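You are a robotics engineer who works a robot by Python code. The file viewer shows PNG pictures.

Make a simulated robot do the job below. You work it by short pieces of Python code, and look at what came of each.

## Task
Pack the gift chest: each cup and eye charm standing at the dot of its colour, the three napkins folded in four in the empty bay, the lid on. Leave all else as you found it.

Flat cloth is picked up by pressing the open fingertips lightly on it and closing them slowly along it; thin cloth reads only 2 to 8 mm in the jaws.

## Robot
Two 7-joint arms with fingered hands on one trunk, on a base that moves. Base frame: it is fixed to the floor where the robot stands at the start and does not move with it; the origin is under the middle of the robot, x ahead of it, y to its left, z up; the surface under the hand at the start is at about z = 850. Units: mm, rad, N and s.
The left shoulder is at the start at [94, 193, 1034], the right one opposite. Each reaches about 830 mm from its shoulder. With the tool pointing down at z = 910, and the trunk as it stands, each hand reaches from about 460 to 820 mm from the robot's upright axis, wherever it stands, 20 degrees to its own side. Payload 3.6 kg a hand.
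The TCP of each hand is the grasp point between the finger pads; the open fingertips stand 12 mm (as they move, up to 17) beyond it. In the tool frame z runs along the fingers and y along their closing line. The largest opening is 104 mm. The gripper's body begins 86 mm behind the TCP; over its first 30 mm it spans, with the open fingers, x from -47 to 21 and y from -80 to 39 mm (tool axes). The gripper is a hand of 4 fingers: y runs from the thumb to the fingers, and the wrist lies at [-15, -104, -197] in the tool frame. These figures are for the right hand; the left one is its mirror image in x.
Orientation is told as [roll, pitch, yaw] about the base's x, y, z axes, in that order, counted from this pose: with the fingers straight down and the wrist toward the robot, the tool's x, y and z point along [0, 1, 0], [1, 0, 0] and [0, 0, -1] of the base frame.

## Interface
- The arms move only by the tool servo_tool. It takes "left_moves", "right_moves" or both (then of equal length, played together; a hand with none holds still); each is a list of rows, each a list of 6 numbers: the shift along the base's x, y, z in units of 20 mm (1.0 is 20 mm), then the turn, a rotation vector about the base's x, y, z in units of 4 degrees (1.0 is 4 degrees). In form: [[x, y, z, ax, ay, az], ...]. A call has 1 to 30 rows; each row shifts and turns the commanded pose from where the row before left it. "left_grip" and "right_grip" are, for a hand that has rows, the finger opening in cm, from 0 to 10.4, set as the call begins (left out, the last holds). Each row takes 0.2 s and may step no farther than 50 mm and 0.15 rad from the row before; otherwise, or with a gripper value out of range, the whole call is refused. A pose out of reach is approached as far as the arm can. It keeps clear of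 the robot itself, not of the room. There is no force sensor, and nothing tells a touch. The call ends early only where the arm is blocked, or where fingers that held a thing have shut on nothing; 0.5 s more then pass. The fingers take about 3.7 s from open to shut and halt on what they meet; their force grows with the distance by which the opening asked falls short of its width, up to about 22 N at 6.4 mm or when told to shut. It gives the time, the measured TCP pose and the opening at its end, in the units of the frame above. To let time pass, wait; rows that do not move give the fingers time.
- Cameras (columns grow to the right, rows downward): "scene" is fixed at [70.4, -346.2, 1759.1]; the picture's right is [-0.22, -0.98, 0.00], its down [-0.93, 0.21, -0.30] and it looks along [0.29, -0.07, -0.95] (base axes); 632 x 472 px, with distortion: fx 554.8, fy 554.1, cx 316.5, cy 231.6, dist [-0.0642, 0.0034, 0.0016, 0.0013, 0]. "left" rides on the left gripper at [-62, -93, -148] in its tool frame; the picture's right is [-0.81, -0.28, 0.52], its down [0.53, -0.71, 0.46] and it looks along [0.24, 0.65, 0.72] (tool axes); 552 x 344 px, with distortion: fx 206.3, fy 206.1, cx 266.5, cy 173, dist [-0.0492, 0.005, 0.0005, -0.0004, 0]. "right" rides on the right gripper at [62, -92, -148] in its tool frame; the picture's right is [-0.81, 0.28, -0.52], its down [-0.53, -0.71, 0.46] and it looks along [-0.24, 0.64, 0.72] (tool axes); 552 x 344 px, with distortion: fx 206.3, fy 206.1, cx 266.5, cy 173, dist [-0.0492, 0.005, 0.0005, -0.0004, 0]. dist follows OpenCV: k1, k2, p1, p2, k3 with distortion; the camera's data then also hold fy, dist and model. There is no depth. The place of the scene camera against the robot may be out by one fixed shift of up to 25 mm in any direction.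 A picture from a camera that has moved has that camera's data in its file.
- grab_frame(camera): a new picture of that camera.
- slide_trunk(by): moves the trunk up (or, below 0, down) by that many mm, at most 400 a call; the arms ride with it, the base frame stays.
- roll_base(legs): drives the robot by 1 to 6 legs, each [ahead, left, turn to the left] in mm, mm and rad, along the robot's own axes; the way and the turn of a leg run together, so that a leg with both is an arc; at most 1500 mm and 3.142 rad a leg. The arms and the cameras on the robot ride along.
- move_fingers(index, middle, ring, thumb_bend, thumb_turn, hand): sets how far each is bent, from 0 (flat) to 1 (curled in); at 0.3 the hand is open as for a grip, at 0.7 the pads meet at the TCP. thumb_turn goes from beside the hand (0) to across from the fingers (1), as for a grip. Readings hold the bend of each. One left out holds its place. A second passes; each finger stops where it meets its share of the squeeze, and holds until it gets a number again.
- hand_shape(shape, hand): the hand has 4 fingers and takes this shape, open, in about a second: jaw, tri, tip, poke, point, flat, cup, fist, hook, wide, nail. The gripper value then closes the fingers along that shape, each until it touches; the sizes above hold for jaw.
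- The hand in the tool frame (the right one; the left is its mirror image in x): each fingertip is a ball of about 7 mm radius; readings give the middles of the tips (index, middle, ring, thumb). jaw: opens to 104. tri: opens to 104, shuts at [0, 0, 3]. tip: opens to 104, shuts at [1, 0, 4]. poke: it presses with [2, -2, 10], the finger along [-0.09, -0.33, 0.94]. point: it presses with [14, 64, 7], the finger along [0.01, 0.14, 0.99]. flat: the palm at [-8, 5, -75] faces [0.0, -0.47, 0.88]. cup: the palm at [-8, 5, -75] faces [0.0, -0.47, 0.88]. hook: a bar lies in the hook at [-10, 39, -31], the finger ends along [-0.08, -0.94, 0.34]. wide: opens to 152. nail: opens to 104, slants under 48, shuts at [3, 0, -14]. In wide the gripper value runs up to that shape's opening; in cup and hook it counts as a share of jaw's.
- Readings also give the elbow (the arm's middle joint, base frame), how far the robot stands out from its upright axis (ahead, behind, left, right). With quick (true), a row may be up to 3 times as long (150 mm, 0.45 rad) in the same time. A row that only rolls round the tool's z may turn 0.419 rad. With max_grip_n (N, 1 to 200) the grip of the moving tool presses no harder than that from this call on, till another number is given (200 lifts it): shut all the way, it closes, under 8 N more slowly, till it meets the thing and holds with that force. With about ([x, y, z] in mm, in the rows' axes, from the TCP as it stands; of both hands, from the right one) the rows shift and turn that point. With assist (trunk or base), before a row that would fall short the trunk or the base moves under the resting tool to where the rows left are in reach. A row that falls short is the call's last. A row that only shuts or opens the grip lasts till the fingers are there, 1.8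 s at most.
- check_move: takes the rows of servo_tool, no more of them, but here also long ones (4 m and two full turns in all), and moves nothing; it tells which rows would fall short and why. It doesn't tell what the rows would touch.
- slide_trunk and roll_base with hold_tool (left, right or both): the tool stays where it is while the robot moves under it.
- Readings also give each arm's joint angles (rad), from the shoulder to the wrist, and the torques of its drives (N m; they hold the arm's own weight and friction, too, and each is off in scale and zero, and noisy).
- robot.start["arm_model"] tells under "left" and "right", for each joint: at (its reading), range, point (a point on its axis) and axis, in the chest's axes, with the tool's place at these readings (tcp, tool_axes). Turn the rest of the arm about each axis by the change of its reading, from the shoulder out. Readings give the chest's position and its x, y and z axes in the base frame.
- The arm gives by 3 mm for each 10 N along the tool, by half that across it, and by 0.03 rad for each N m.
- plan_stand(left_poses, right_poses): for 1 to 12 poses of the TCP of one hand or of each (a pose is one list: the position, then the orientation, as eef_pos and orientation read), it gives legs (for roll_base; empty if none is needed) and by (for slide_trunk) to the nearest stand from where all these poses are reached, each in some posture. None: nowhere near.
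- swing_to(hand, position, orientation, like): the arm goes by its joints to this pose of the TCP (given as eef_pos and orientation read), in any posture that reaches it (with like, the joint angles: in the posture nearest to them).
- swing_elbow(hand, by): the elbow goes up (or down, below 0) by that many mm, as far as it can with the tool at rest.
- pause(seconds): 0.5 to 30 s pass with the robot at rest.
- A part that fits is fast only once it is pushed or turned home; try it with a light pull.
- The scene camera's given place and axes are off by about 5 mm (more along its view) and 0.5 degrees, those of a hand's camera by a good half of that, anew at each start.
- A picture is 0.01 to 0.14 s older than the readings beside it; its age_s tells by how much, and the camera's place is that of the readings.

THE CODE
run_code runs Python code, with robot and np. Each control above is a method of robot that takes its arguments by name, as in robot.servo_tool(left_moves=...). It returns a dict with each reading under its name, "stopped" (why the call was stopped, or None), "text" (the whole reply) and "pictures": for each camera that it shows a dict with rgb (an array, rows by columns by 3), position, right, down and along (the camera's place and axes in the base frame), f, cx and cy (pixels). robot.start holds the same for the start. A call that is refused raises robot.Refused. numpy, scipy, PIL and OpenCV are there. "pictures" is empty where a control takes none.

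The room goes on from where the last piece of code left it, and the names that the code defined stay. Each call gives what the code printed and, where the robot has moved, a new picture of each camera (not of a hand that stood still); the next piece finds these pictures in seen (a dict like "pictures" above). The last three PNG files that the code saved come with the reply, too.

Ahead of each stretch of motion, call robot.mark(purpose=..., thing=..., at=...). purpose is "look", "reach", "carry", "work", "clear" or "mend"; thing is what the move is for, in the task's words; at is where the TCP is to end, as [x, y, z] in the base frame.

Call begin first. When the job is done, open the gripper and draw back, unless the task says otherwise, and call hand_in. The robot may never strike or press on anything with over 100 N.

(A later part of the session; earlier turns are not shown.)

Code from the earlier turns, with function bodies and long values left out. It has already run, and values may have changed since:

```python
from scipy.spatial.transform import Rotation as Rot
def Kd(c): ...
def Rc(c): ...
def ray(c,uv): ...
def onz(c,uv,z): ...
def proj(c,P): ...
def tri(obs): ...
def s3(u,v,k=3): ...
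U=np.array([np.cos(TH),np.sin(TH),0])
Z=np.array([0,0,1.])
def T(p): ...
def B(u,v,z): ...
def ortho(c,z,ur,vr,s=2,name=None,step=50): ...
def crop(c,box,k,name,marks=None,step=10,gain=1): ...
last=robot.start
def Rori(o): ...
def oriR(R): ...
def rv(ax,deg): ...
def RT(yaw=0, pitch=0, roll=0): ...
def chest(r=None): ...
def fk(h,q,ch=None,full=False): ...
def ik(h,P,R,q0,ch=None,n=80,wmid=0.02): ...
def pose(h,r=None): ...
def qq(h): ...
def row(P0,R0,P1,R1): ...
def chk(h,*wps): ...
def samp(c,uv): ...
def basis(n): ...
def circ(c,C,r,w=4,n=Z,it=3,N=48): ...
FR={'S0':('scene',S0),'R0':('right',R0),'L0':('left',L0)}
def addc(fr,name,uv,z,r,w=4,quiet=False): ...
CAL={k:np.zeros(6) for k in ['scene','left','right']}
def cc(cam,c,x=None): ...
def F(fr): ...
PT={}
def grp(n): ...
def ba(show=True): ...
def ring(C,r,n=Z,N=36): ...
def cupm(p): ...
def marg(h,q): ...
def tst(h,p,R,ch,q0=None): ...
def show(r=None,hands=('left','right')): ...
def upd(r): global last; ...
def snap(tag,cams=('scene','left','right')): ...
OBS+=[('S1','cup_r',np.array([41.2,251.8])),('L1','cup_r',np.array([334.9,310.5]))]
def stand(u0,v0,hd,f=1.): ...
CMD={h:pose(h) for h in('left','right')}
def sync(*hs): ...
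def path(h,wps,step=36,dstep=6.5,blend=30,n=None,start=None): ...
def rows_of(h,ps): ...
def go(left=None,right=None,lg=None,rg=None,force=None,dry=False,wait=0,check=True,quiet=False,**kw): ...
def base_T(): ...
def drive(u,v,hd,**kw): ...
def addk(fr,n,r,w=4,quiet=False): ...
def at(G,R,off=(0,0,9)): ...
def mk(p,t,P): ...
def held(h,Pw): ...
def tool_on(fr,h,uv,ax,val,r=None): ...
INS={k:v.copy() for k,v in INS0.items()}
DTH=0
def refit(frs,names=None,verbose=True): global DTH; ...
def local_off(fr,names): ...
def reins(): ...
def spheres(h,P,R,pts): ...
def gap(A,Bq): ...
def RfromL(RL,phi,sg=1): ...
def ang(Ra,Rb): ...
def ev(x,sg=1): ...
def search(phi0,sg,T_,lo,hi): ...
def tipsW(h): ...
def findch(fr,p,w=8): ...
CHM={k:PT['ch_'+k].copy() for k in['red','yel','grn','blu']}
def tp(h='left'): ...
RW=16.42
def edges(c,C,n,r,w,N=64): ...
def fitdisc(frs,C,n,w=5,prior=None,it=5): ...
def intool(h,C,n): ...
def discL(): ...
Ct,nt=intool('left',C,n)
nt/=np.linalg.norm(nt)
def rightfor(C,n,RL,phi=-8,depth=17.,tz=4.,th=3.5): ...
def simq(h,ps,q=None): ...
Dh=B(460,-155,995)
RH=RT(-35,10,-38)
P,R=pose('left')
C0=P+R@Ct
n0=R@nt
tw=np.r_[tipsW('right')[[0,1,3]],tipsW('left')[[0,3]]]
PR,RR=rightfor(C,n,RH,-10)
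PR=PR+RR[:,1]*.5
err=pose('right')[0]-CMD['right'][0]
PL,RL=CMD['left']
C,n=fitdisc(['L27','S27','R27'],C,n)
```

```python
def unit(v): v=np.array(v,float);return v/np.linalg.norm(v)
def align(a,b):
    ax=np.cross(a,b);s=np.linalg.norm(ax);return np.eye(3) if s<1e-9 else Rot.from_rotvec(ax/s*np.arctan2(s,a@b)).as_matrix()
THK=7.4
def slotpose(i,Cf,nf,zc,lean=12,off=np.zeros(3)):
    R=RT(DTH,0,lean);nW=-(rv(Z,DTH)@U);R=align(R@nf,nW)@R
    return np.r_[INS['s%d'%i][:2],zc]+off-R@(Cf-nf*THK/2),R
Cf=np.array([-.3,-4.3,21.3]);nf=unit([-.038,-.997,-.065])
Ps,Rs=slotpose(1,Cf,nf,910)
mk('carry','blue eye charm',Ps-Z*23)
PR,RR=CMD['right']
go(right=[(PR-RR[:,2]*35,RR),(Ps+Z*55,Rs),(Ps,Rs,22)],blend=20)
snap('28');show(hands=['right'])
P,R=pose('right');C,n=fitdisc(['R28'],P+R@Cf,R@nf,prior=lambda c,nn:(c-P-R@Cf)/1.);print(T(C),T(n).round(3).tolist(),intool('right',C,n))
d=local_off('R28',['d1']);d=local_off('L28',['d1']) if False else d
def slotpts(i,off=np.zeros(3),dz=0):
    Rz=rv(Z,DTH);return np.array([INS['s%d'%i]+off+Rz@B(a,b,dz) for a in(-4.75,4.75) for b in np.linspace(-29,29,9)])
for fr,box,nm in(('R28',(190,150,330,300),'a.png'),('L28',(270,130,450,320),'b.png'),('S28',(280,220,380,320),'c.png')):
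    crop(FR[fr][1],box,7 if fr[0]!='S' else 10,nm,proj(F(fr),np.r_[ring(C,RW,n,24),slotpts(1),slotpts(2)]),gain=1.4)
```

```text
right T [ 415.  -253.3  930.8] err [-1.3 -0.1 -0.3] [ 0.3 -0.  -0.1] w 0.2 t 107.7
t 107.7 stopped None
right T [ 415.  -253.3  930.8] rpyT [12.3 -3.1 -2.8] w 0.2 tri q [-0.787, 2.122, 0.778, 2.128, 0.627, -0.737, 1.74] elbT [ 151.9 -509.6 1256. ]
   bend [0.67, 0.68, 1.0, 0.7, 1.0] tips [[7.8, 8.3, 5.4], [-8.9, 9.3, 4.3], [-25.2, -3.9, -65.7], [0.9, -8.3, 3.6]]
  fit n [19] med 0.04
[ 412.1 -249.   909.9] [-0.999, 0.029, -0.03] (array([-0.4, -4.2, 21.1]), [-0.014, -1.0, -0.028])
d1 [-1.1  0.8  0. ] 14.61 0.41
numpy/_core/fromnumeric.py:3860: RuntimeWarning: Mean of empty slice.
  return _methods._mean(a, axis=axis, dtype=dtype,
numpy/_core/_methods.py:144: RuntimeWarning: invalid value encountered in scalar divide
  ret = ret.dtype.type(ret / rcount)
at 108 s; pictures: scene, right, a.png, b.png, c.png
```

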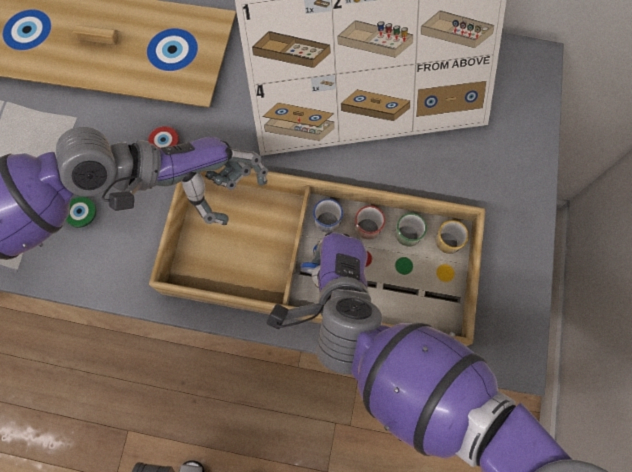

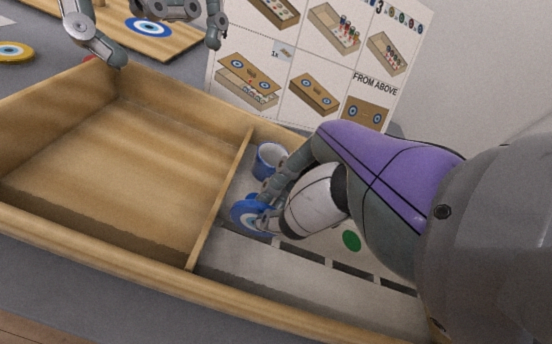

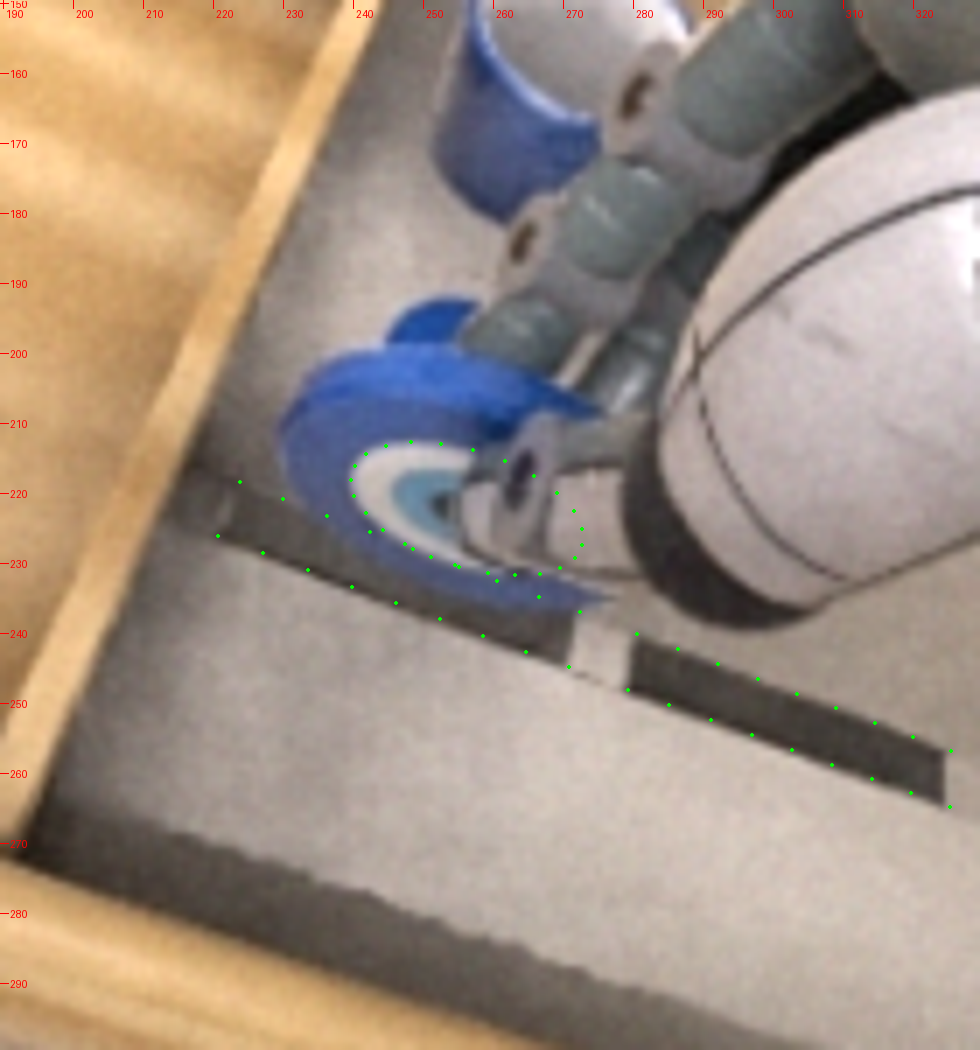

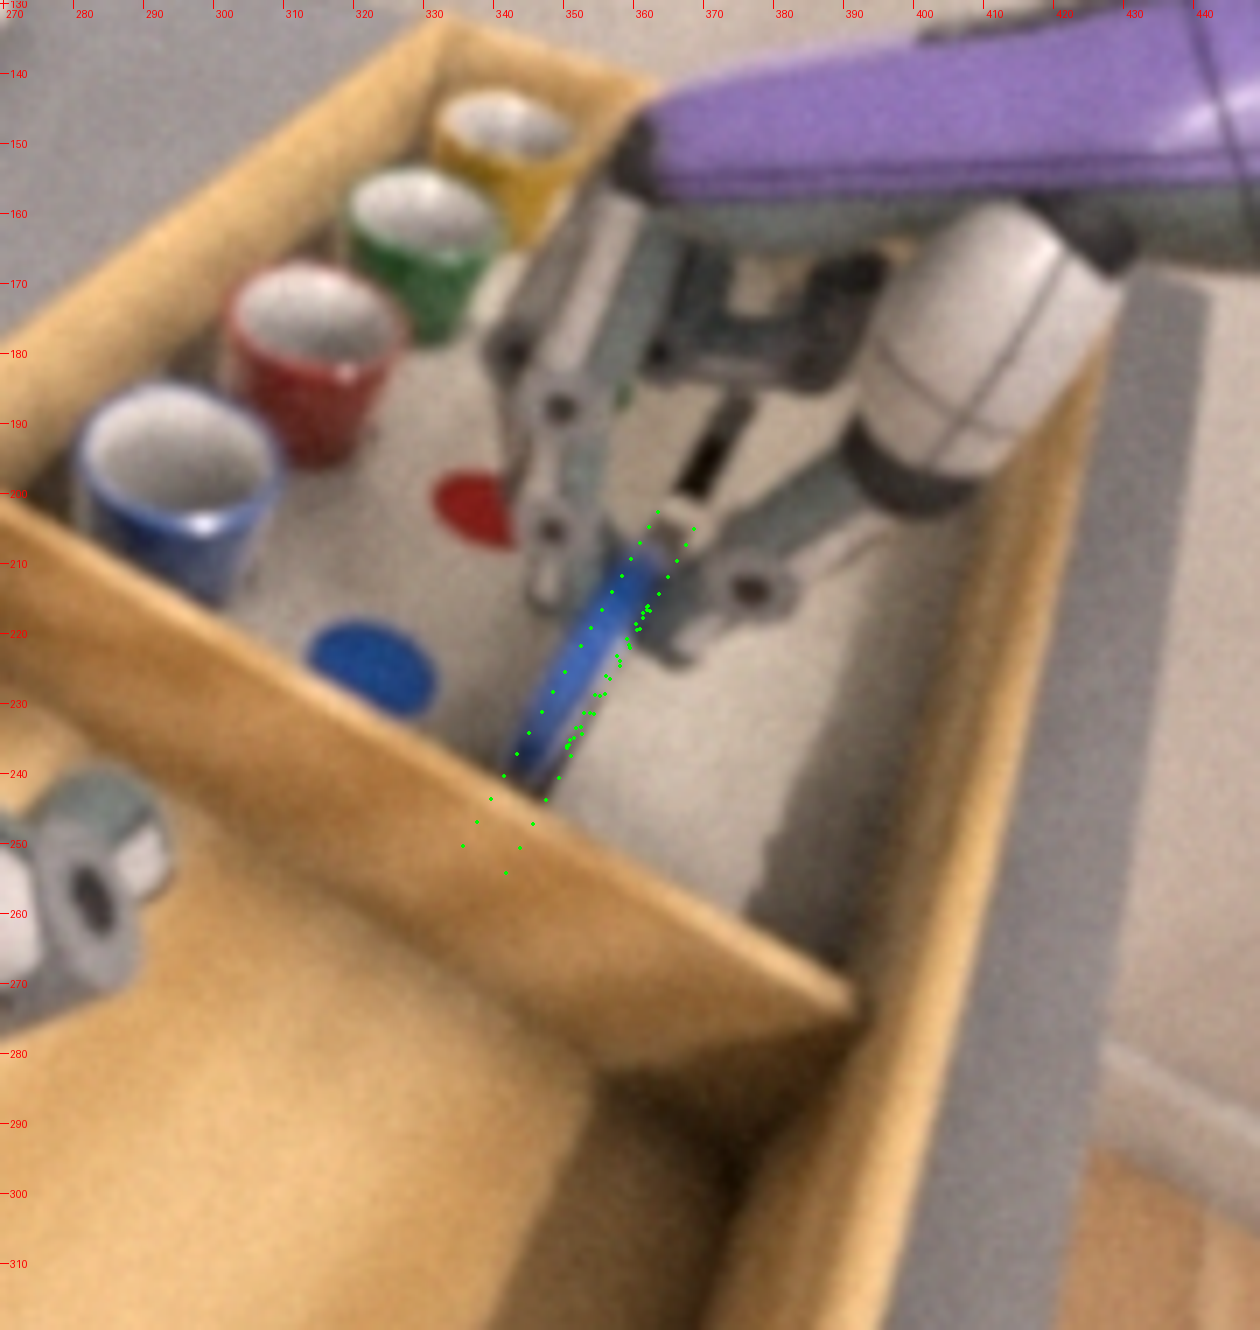

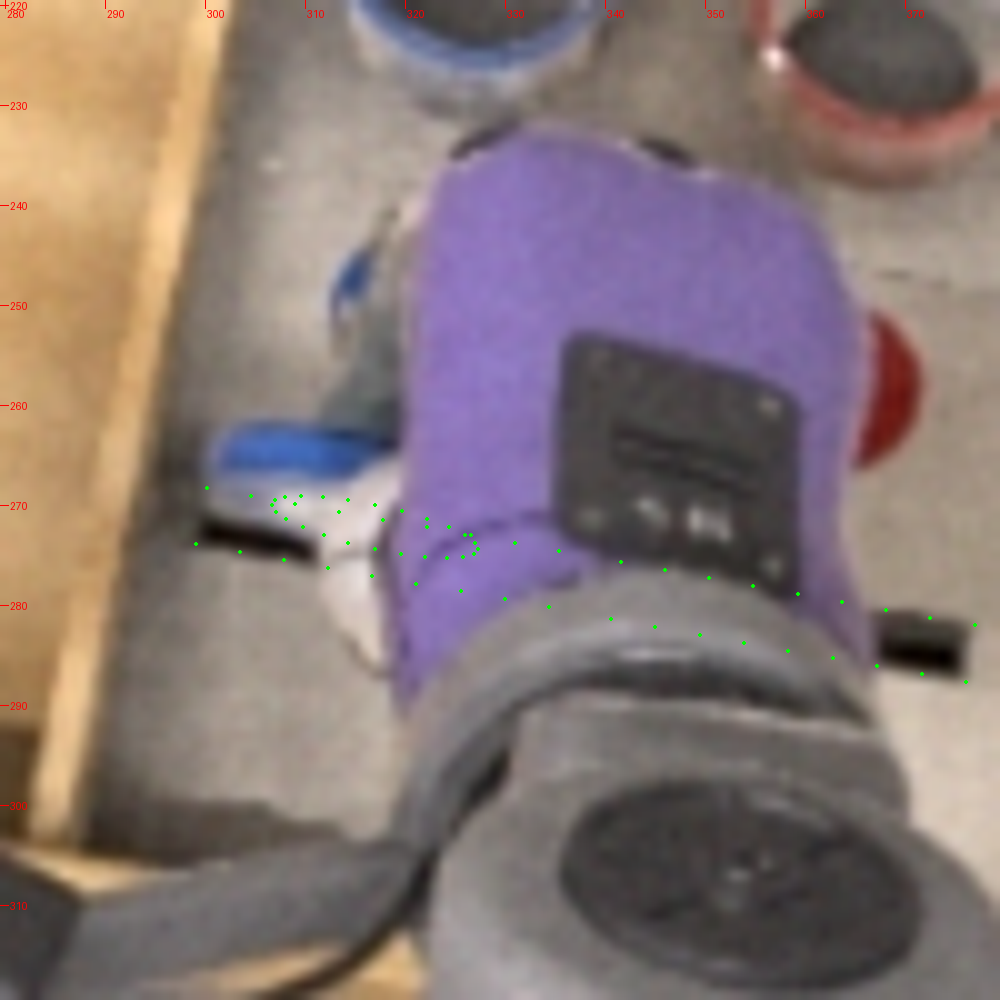

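```python
print(T(F('L28')['position']))
ortho(F('L28'),925,(400,436),(-285,-205),14,'a.png',4);ortho(F('L28'),INS['s1'][2],(400,436),(-420,-250),8,'b.png',4)
```

```text
[ 402.8  -21.  1135.5]
at 108 s; pictures: a.png, b.png
```

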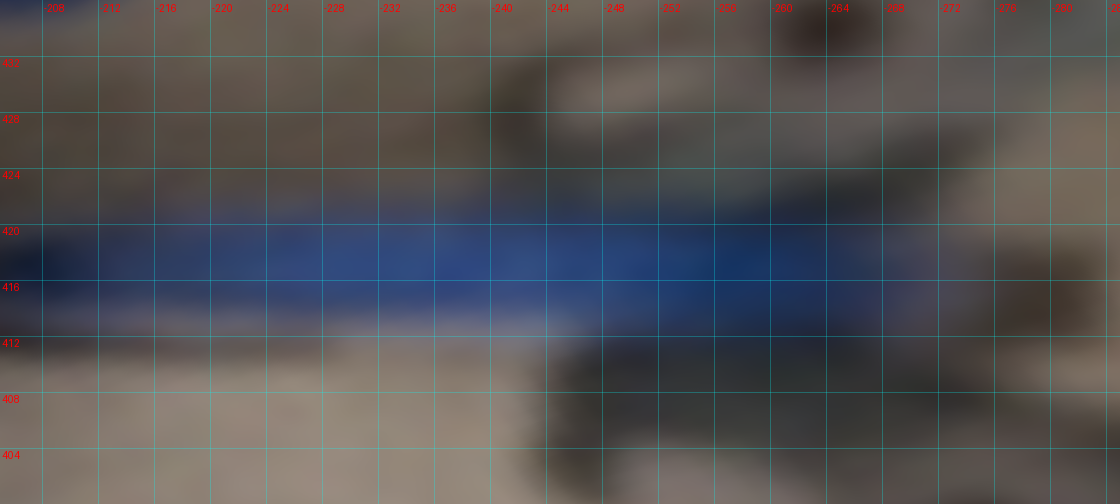

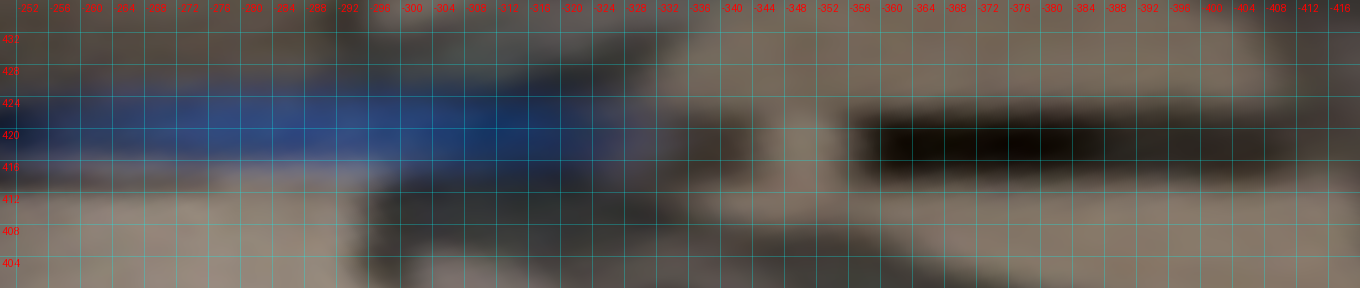

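```python
Pd=Ps+B(.5,0,-22.5)
go(right=[(Pd,Rs)],step=7)
snap('29');show(hands=['right'])
P,R=pose('right');C=P+R@Cf;n=R@nf;print(T(C))
for fr,box,nm in(('R29',(190,150,330,300),'a.png'),('L29',(270,130,450,320),'b.png')):
    crop(FR[fr][1],box,7,nm,proj(F(fr),np.r_[ring(C,RW,n,24),slotpts(1),slotpts(2)]),gain=1.4)
```

```text
right T [ 415.  -253.2  907.9] err [-1.8 -0.  -0.7] [ 0.3 -0.  -0.1] w 0.9 t 108.9
t 108.9 stopped None
right T [ 415.  -253.2  907.9] rpyT [12.3 -3.1 -2.8] w 0.9 tri q [-0.866, 2.138, 0.791, 2.098, 0.541, -0.724, 1.794] elbT [ 158.3 -506.8 1244. ]
   bend [0.67, 0.68, 1.0, 0.7, 1.0] tips [[7.8, 8.3, 5.4], [-9.7, 9.5, 4.3], [-25.2, -3.9, -65.7], [-0.6, -9.5, 2.7]]
[ 412.  -248.8  886.8]
at 109 s; pictures: scene, right, a.png, b.png
```

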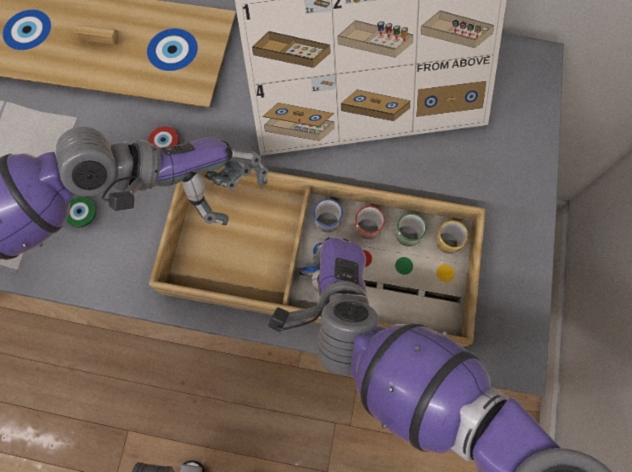

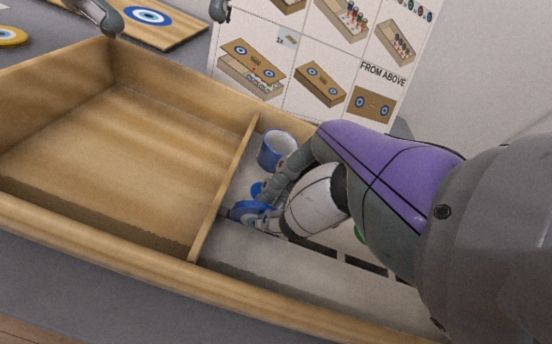

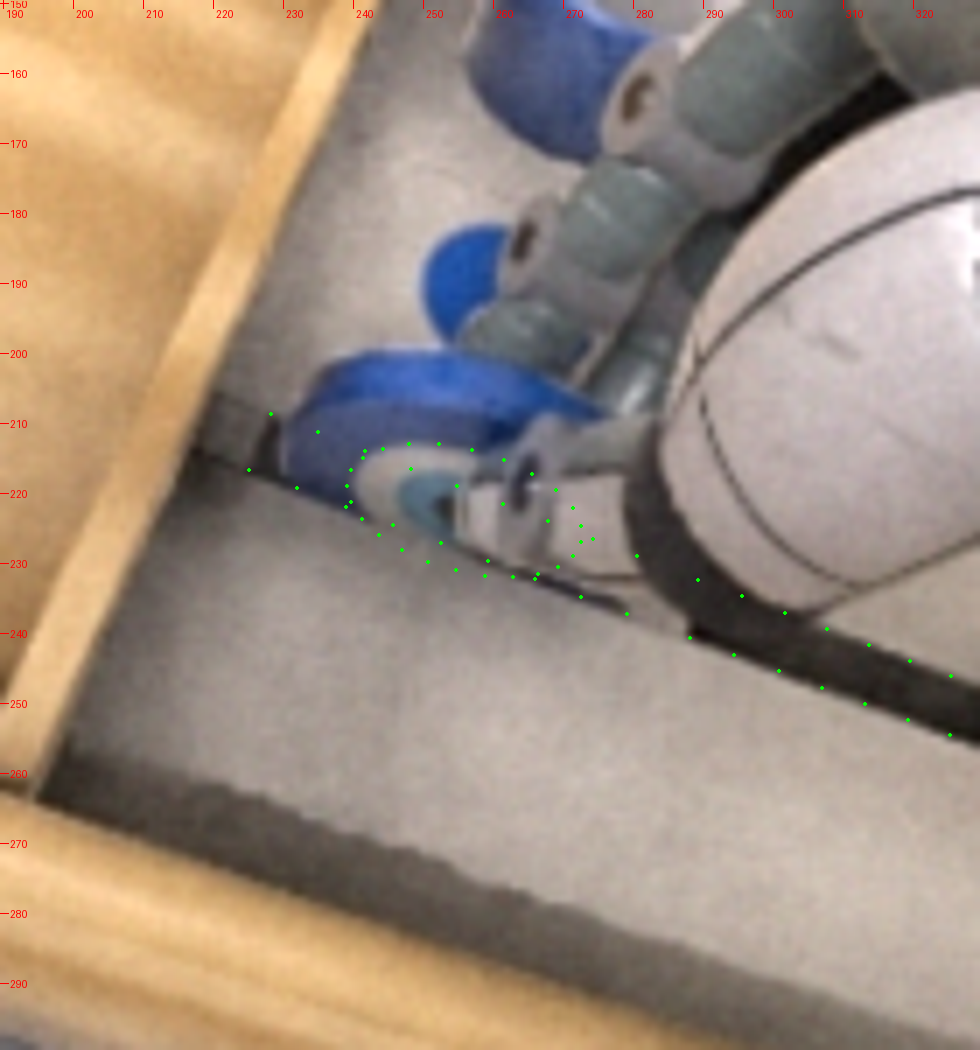

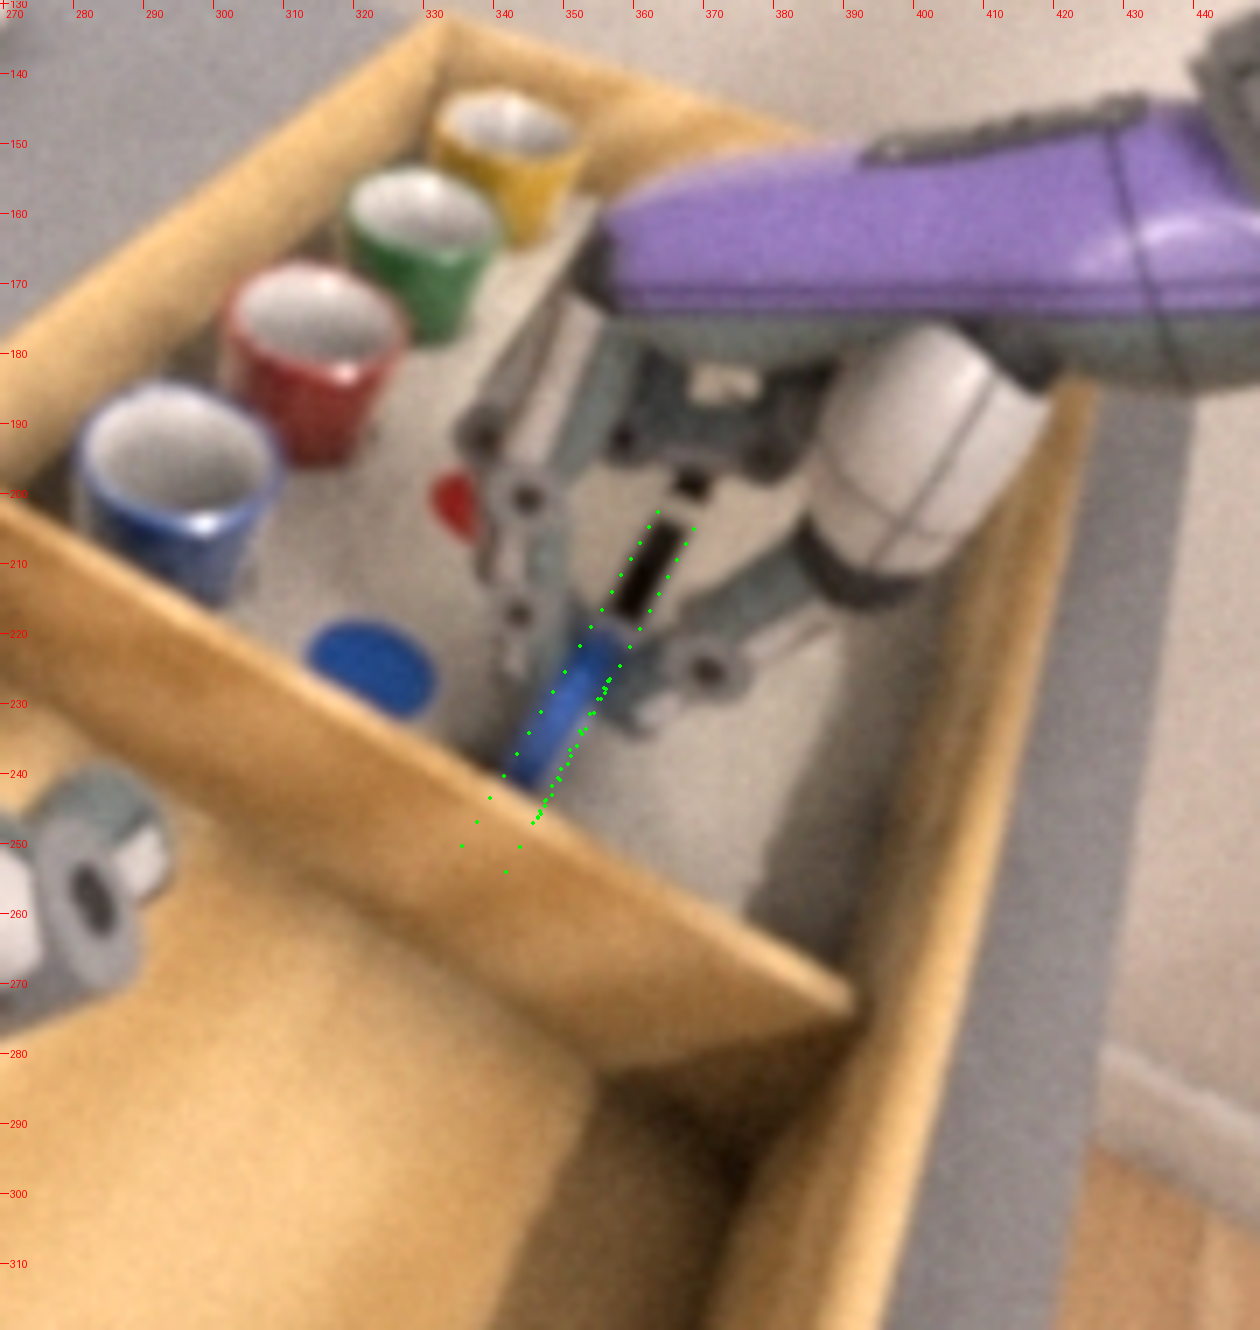

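```python
mk('clear','blue eye charm',Pd+Z*45)
go(right=[],rg=22)
go(right=[(Pd+Z*45,Rs)],step=22,rg=34)
RH0=RH.copy();PRpre=PR-RR[:,2]*55;RR0=RR.copy();N0=-RR0[:,1]
snap('30',('scene',))
CHM['grn']=findch('S30',PT['ch_grn']);CHM['yel']=PT['ch_yel'].copy();CHM['red']=PT['ch_red'].copy();print(T(PT['ch_grn']))
refit(['S30'],['d3','d4'],False)
Rg=RT(-28,0);Pg=at(np.r_[PT['ch_grn'][:2],848.5],Rg,(-.6,0,0))
mk('reach','green eye charm',Pg)
go(left=[(B(470,60,985),RT(-30,3,-12)),(Pg+Z*75,Rg),(Pg+Z*18,Rg,25)],right=[(Pd+B(0,-5,90),Rs),(PRpre,RR0)],lg=58.5,blend=25);tp()
snap('31')
c2=findch('L31',PT['ch_grn']);print(intool('left',c2,Z))
crop(FR['S31'][1],(280,190,480,330),6,'a.png',gain=1.3);crop(FR['R31'][1],(180,0,400,170),6,'b.png',gain=1.3)
```

```text
right T [ 415.  -253.4  908.3] err [-1.8 -0.3 -0.3] [ 0.3 -0.  -0.2] w 23.7 t 110.3
right T [ 415.2 -253.6  953.4] err [-1.6 -0.4 -0.2] [ 0.3 -0.  -0.2] w 35.2 t 111.5
S30 charm [455.9 179.2 857. ] 16.24 0.12
[455.8 179.3 857. ]
chest yaw 0.2 {'h1': [513.2, -248.4], 'h2': [513.4, -316.3], 'h3': [513.6, -384.4], 's1': [417.1, -248.7], 's4': [417.8, -453.0], 'c': [456.0, -247.2]}
left T [456.1 179.6 866.3] err [-0.  -0.2 -0.2] [-0.1 -0.1  0. ] w 58.7 t 116.2
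right T [ 425.7 -222.4 1012.7] err [-1.4 -1.2 -0.6] [ 0.2  0.1 -0.3] w 35.2 t 116.2
   tips [[487.6, 162.3, 872.1], [423.9, 197.6, 873.2]] [[-0.5, 36.0, -5.7], [0.8, -36.9, -7.0]]
L31 charm [455.8 179.1 857. ] 16.4 0.05
(array([-0.6, -0.1,  9.3]), [0.0, 0.003, -1.0])
at 116 s; pictures: scene, right, left, a.png, b.png
```

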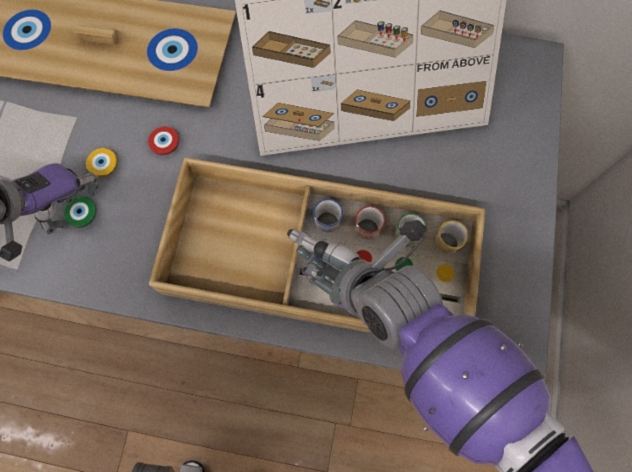

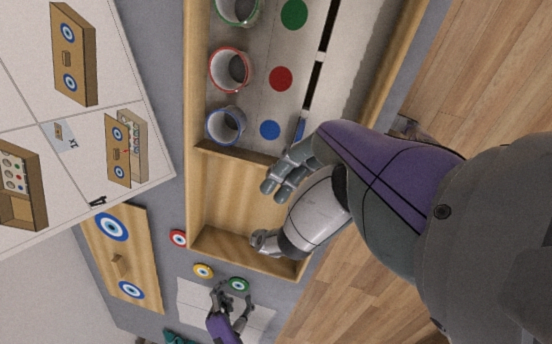

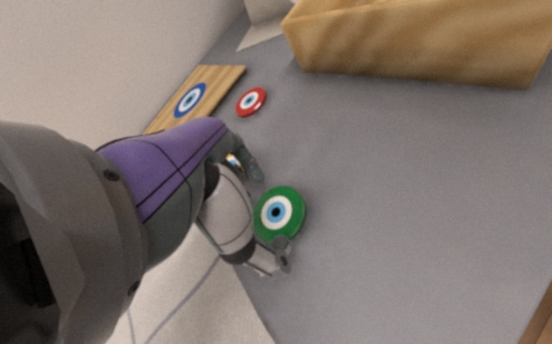

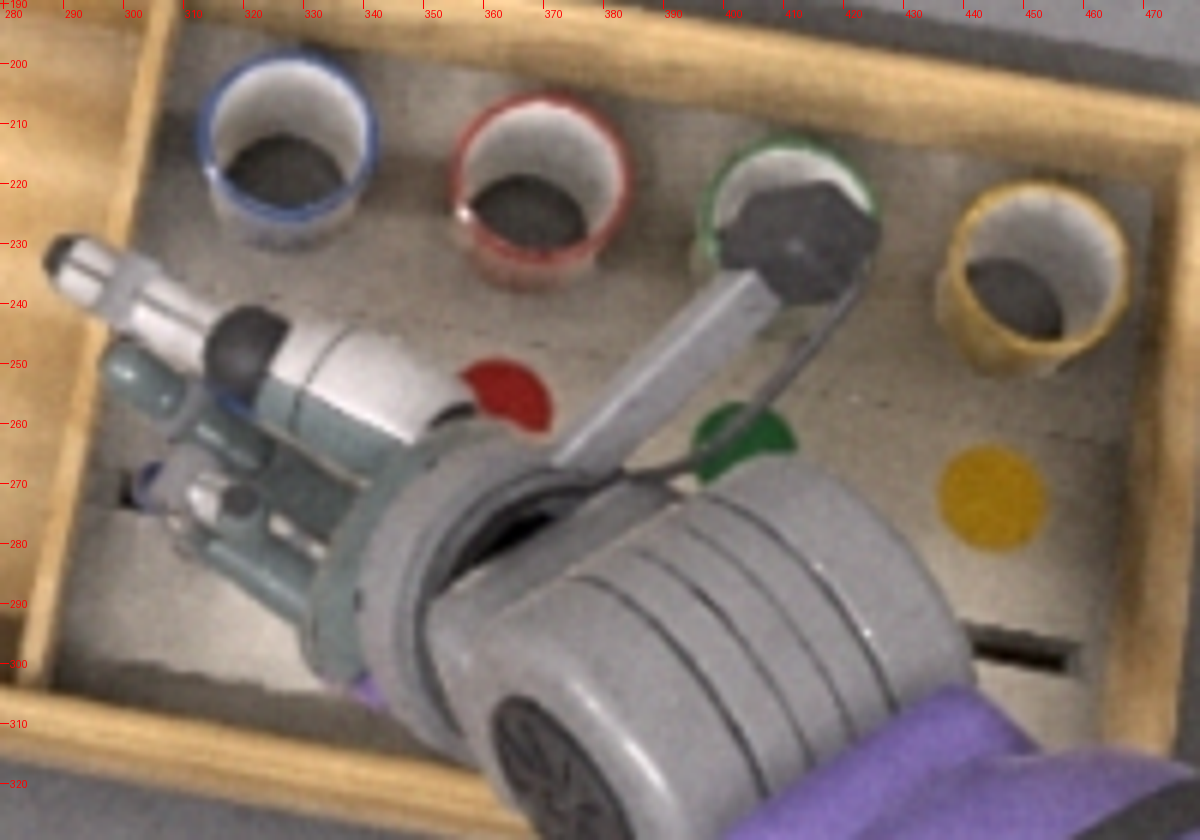

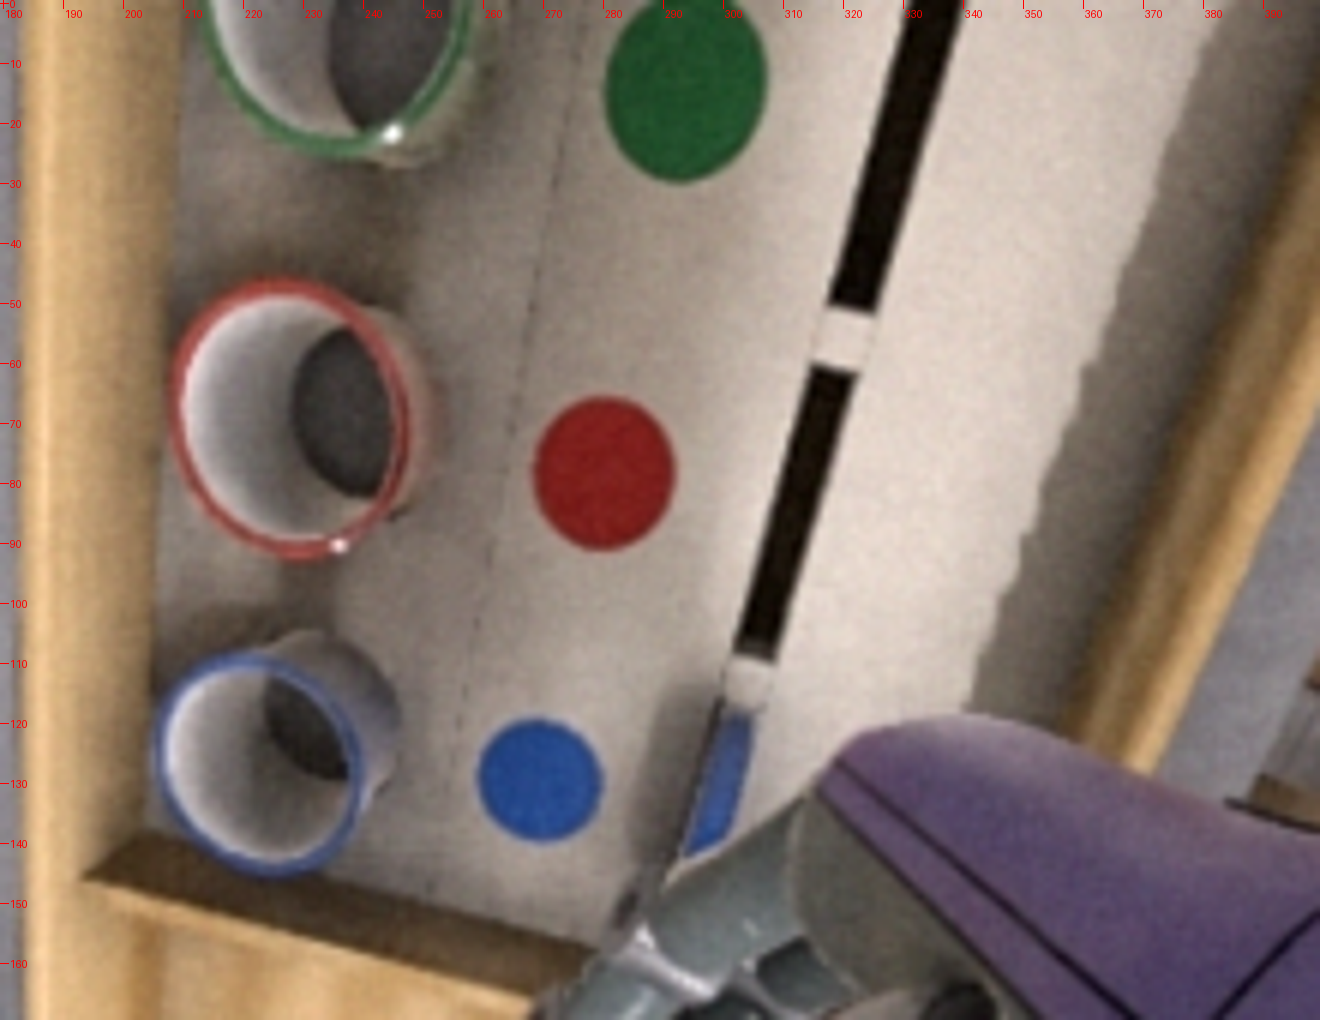

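```python
def pickcharm(name,Pg,Rg,tag):
    go(left=[(Pg,Rg)],step=9);tp()
    go(left=[(Pg-Z*5.5,Rg)],lg=46,force=6,n=2,wait=2);tp()
    mk('carry',name,Dh)
    go(left=[(Pg+Z*12,Rg,6),(Pg+Z*32,Rg,12)],blend=0);tp()
    snap(tag,('left','scene'));P,R=pose('left')
    C,n=fitdisc(['L'+tag,'S'+tag],P+R@[-1,0,-5],R@unit([-.15,0,-1]),w=7,it=7)
    print(T(C),intool('left',C,n))
    crop(FR['L'+tag][1],(220,140,370,290),6,'a.png',proj(F('L'+tag),np.r_[ring(C,RW,n),ring(C-n*1.5,27.5,n)]),gain=1.3)
    return C,n
C,n=pickcharm('green eye charm',Pg,Rg,'32')
```

```text
left T [456.4 179.3 852.3] err [ 0.3 -0.5  3.8] [-0.1 -0.1  0. ] w 58.4 t 117.1
   tips [[488.0, 162.0, 858.1], [424.2, 197.4, 859.2]] [[-0.5, 36.0, -5.7], [0.8, -36.9, -7.0]]
left T [456.6 178.9 847. ] err [ 0.5 -0.8  4. ] [-0.2 -0.2  0.1] w 52.4 t 118.4
   tips [[485.0, 164.8, 858.2], [427.8, 194.1, 858.8]] [[0.8, 31.8, -11.0], [-0.1, -32.5, -12.0]]
left T [455.9 179.7 880.6] err [-0.2 -0.   0.1] [-0.2 -0.1  0. ] w 52.4 t 120.0
   tips [[483.0, 165.4, 891.7], [427.8, 194.8, 891.8]] [[0.0, 30.7, -11.0], [0.1, -31.8, -11.3]]
  fit n [51, 63] med 0.08
[455.6 178.7 886.1] (array([-1. ,  0.3, -5.5]), [-0.0, -0.025, -1.0])
at 120 s; pictures: scene, left, a.png
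```

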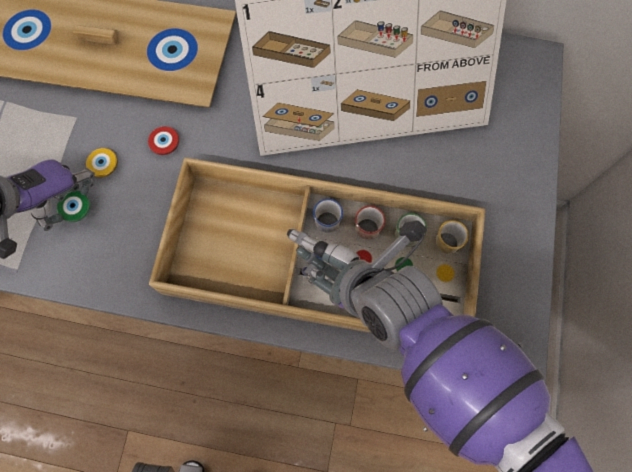

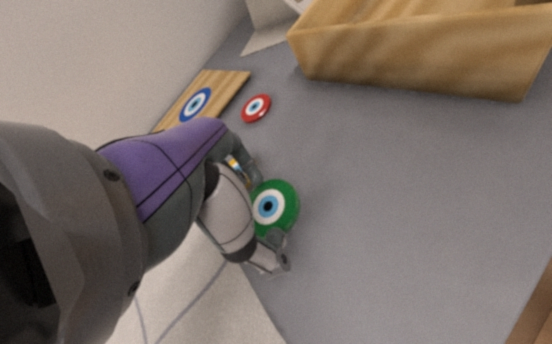

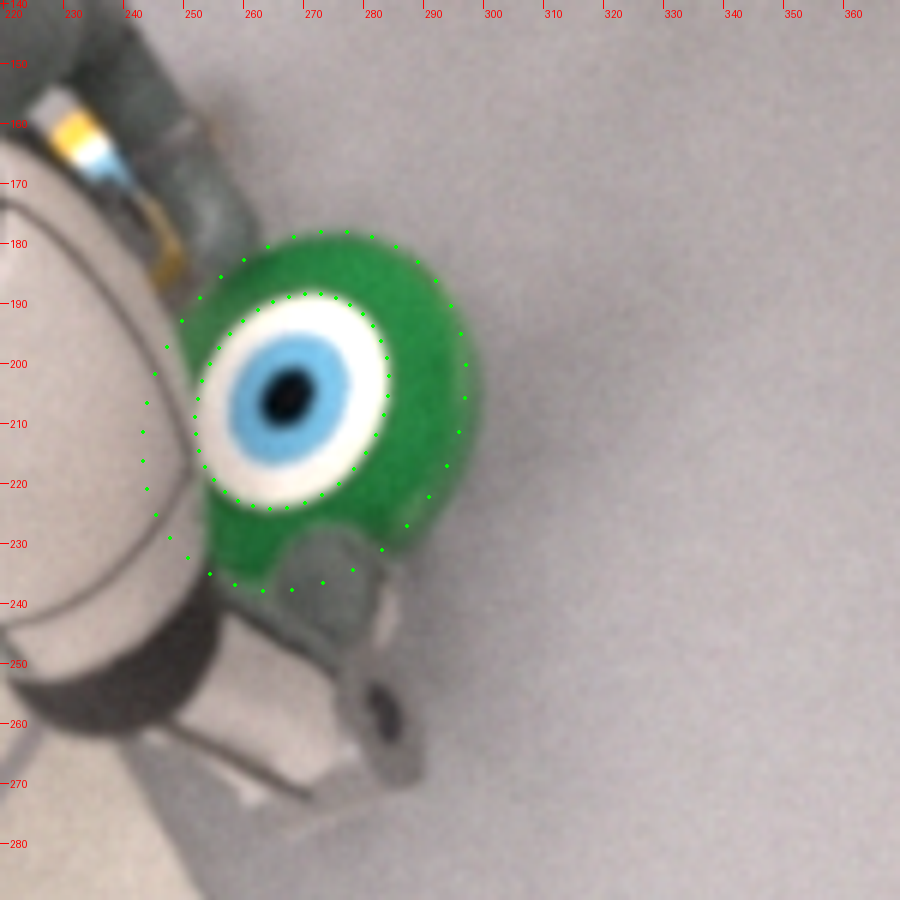

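```python
def tohand(C,n,tag):
    Ct,nt=intool('left',C,n);nt=unit(nt)
    RH=align(RH0@nt,N0)@RH0;PH=Dh-RH@Ct
    P,R=CMD['left']
    go(left=[(P+B(0,-20,70),R),(PH+B(5,70,5),RH),(PH,RH,28)],blend=25)
    snap(tag);P,R=pose('left')
    C,n=fitdisc(['L'+tag,'R'+tag,'S'+tag],P+R@Ct,R@nt,w=6)
    print(T(C),intool('left',C,n),intool('right',C,n))
    crop(FR['R'+tag][1],(150,150,330,310),6,'b.png',proj(F('R'+tag),np.r_[ring(C,RW,n),ring(C-n*1.5,27.5,n)]),gain=1.3)
    return C,n,RH
C,n,RH=tohand(C,n,'33')
```

```text
left T [ 459.8 -155.7  989.8] err [-0.4  0.   0.3] [-0.   0.2 -0.2] w 52.4 t 123.1
  fit n [51, 7, 64] med 0.06
[ 459.6 -154.9  995.9] (array([-1.2,  0.3, -6.1]), [-0.009, -0.023, -1.0]) (array([ 0.7, -6.2, 77. ]), [0.002, -1.0, -0.006])
at 123 s; pictures: scene, left, b.png
```

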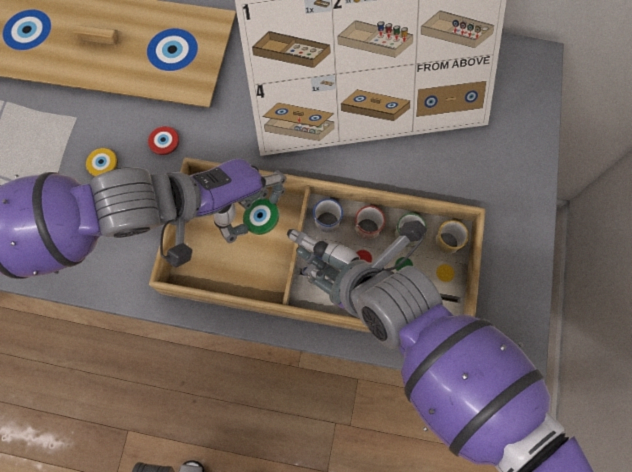

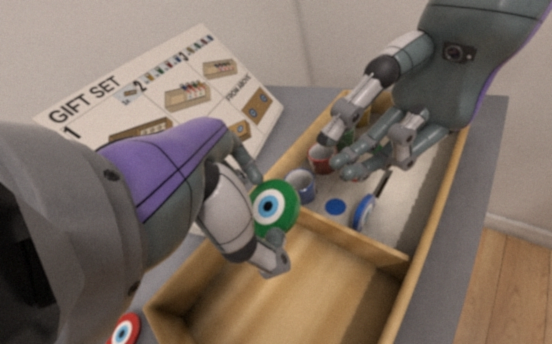

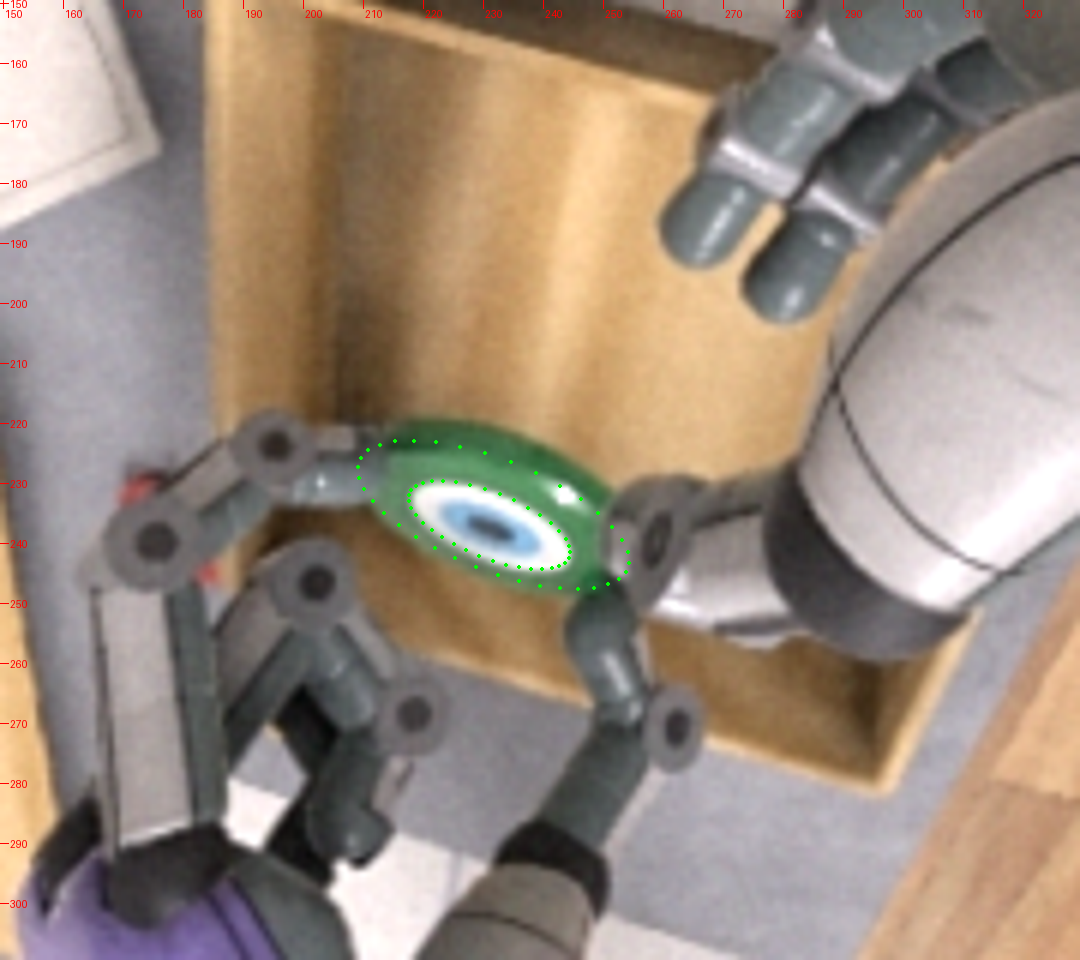

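```python
def take(C,n,RH,name,tag):
    R=CMD['right'][1];RR=align(R[:,1],-n)@R;PR=C-n*THK/2-RR[:,2]*21-RR[:,1]*.3
    mk('reach',name,PR)
    go(right=[(PR-B(-1.0,.3,-.5),RR)],step=20)
    go(right=[],rg=0,force=10)
    print(last['right_fingertips'])
    tips=np.array(last['right_fingertips']);assert 15.5<tips[:2,1].mean()-tips[3,1]<23
    PL,RL=CMD['left'];mk('clear',name,PL+RL@[22,0,-28])
    go(left=[],lg=64)
    go(left=[(PL+RL@[26,0,-24],RL)],step=20,lg=58.5)
    snap(tag)
    C,n=fitdisc(['L'+tag,'S'+tag,'R'+tag],C,n);print(T(C),intool('right',C,n))
    for fr in('L','S','R'):
        c_,n_=fitdisc([fr+tag],C,n,prior=lambda c,nn:(c-C)/1.5);print(fr,intool('right',c_,n_))
    crop(FR['R'+tag][1],(190,160,330,280),7,'b.png',proj(F('R'+tag),np.r_[ring(C,RW,n),ring(C-n*1.5,27.5,n),ring(C-n*6,27.5,n)]),gain=1.3)
    Cf,nf=intool('right',C,n);return Cf,unit(nf)
Cf,nf=take(C,n,RH,'green eye charm','34')
```

```text
right T [ 450.  -175.2  998.6] err [-1.5 -0.9 -0.7] [ 0.2  0.1 -0. ] w 35.2 t 124.3
right T [ 449.8 -175.4  998.4] err [-1.7 -1.1 -0.9] [ 0.1  0.1 -0. ] w 4.1 t 126.6
[[9.6, 6.6, 4.3], [-7.5, 6.9, 4.9], [-25.0, -7.0, -61.6], [0.2, -11.1, 3.5]]
left T [ 459.9 -155.6  989.5] err [-0.2  0.1  0. ] [-0.   0.2 -0.2] w 64.2 t 128.1
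left T [ 476.  -128.8 1006. ] err [-0.4 -0.2  0.7] [-0.   0.3 -0.2] w 61.4 t 129.2
  fit n [54, 54, 15] med 0.12
[ 459.8 -154.3  996.4] (array([-0. , -4.8, 23. ]), [0.06, -0.997, 0.056])
  fit n [54] med 0.04
L (array([-0.1, -5. , 23.1]), [0.067, -0.997, 0.04])
  fit n [54] med 0.09
S (array([ 0.2, -3.9, 23.4]), [0.061, -0.997, 0.049])
  fit n [14] med 0.02
R (array([-0.9, -5.3, 23.1]), [0.113, -0.993, 0.034])
at 129 s; pictures: scene, right, left, b.png
```

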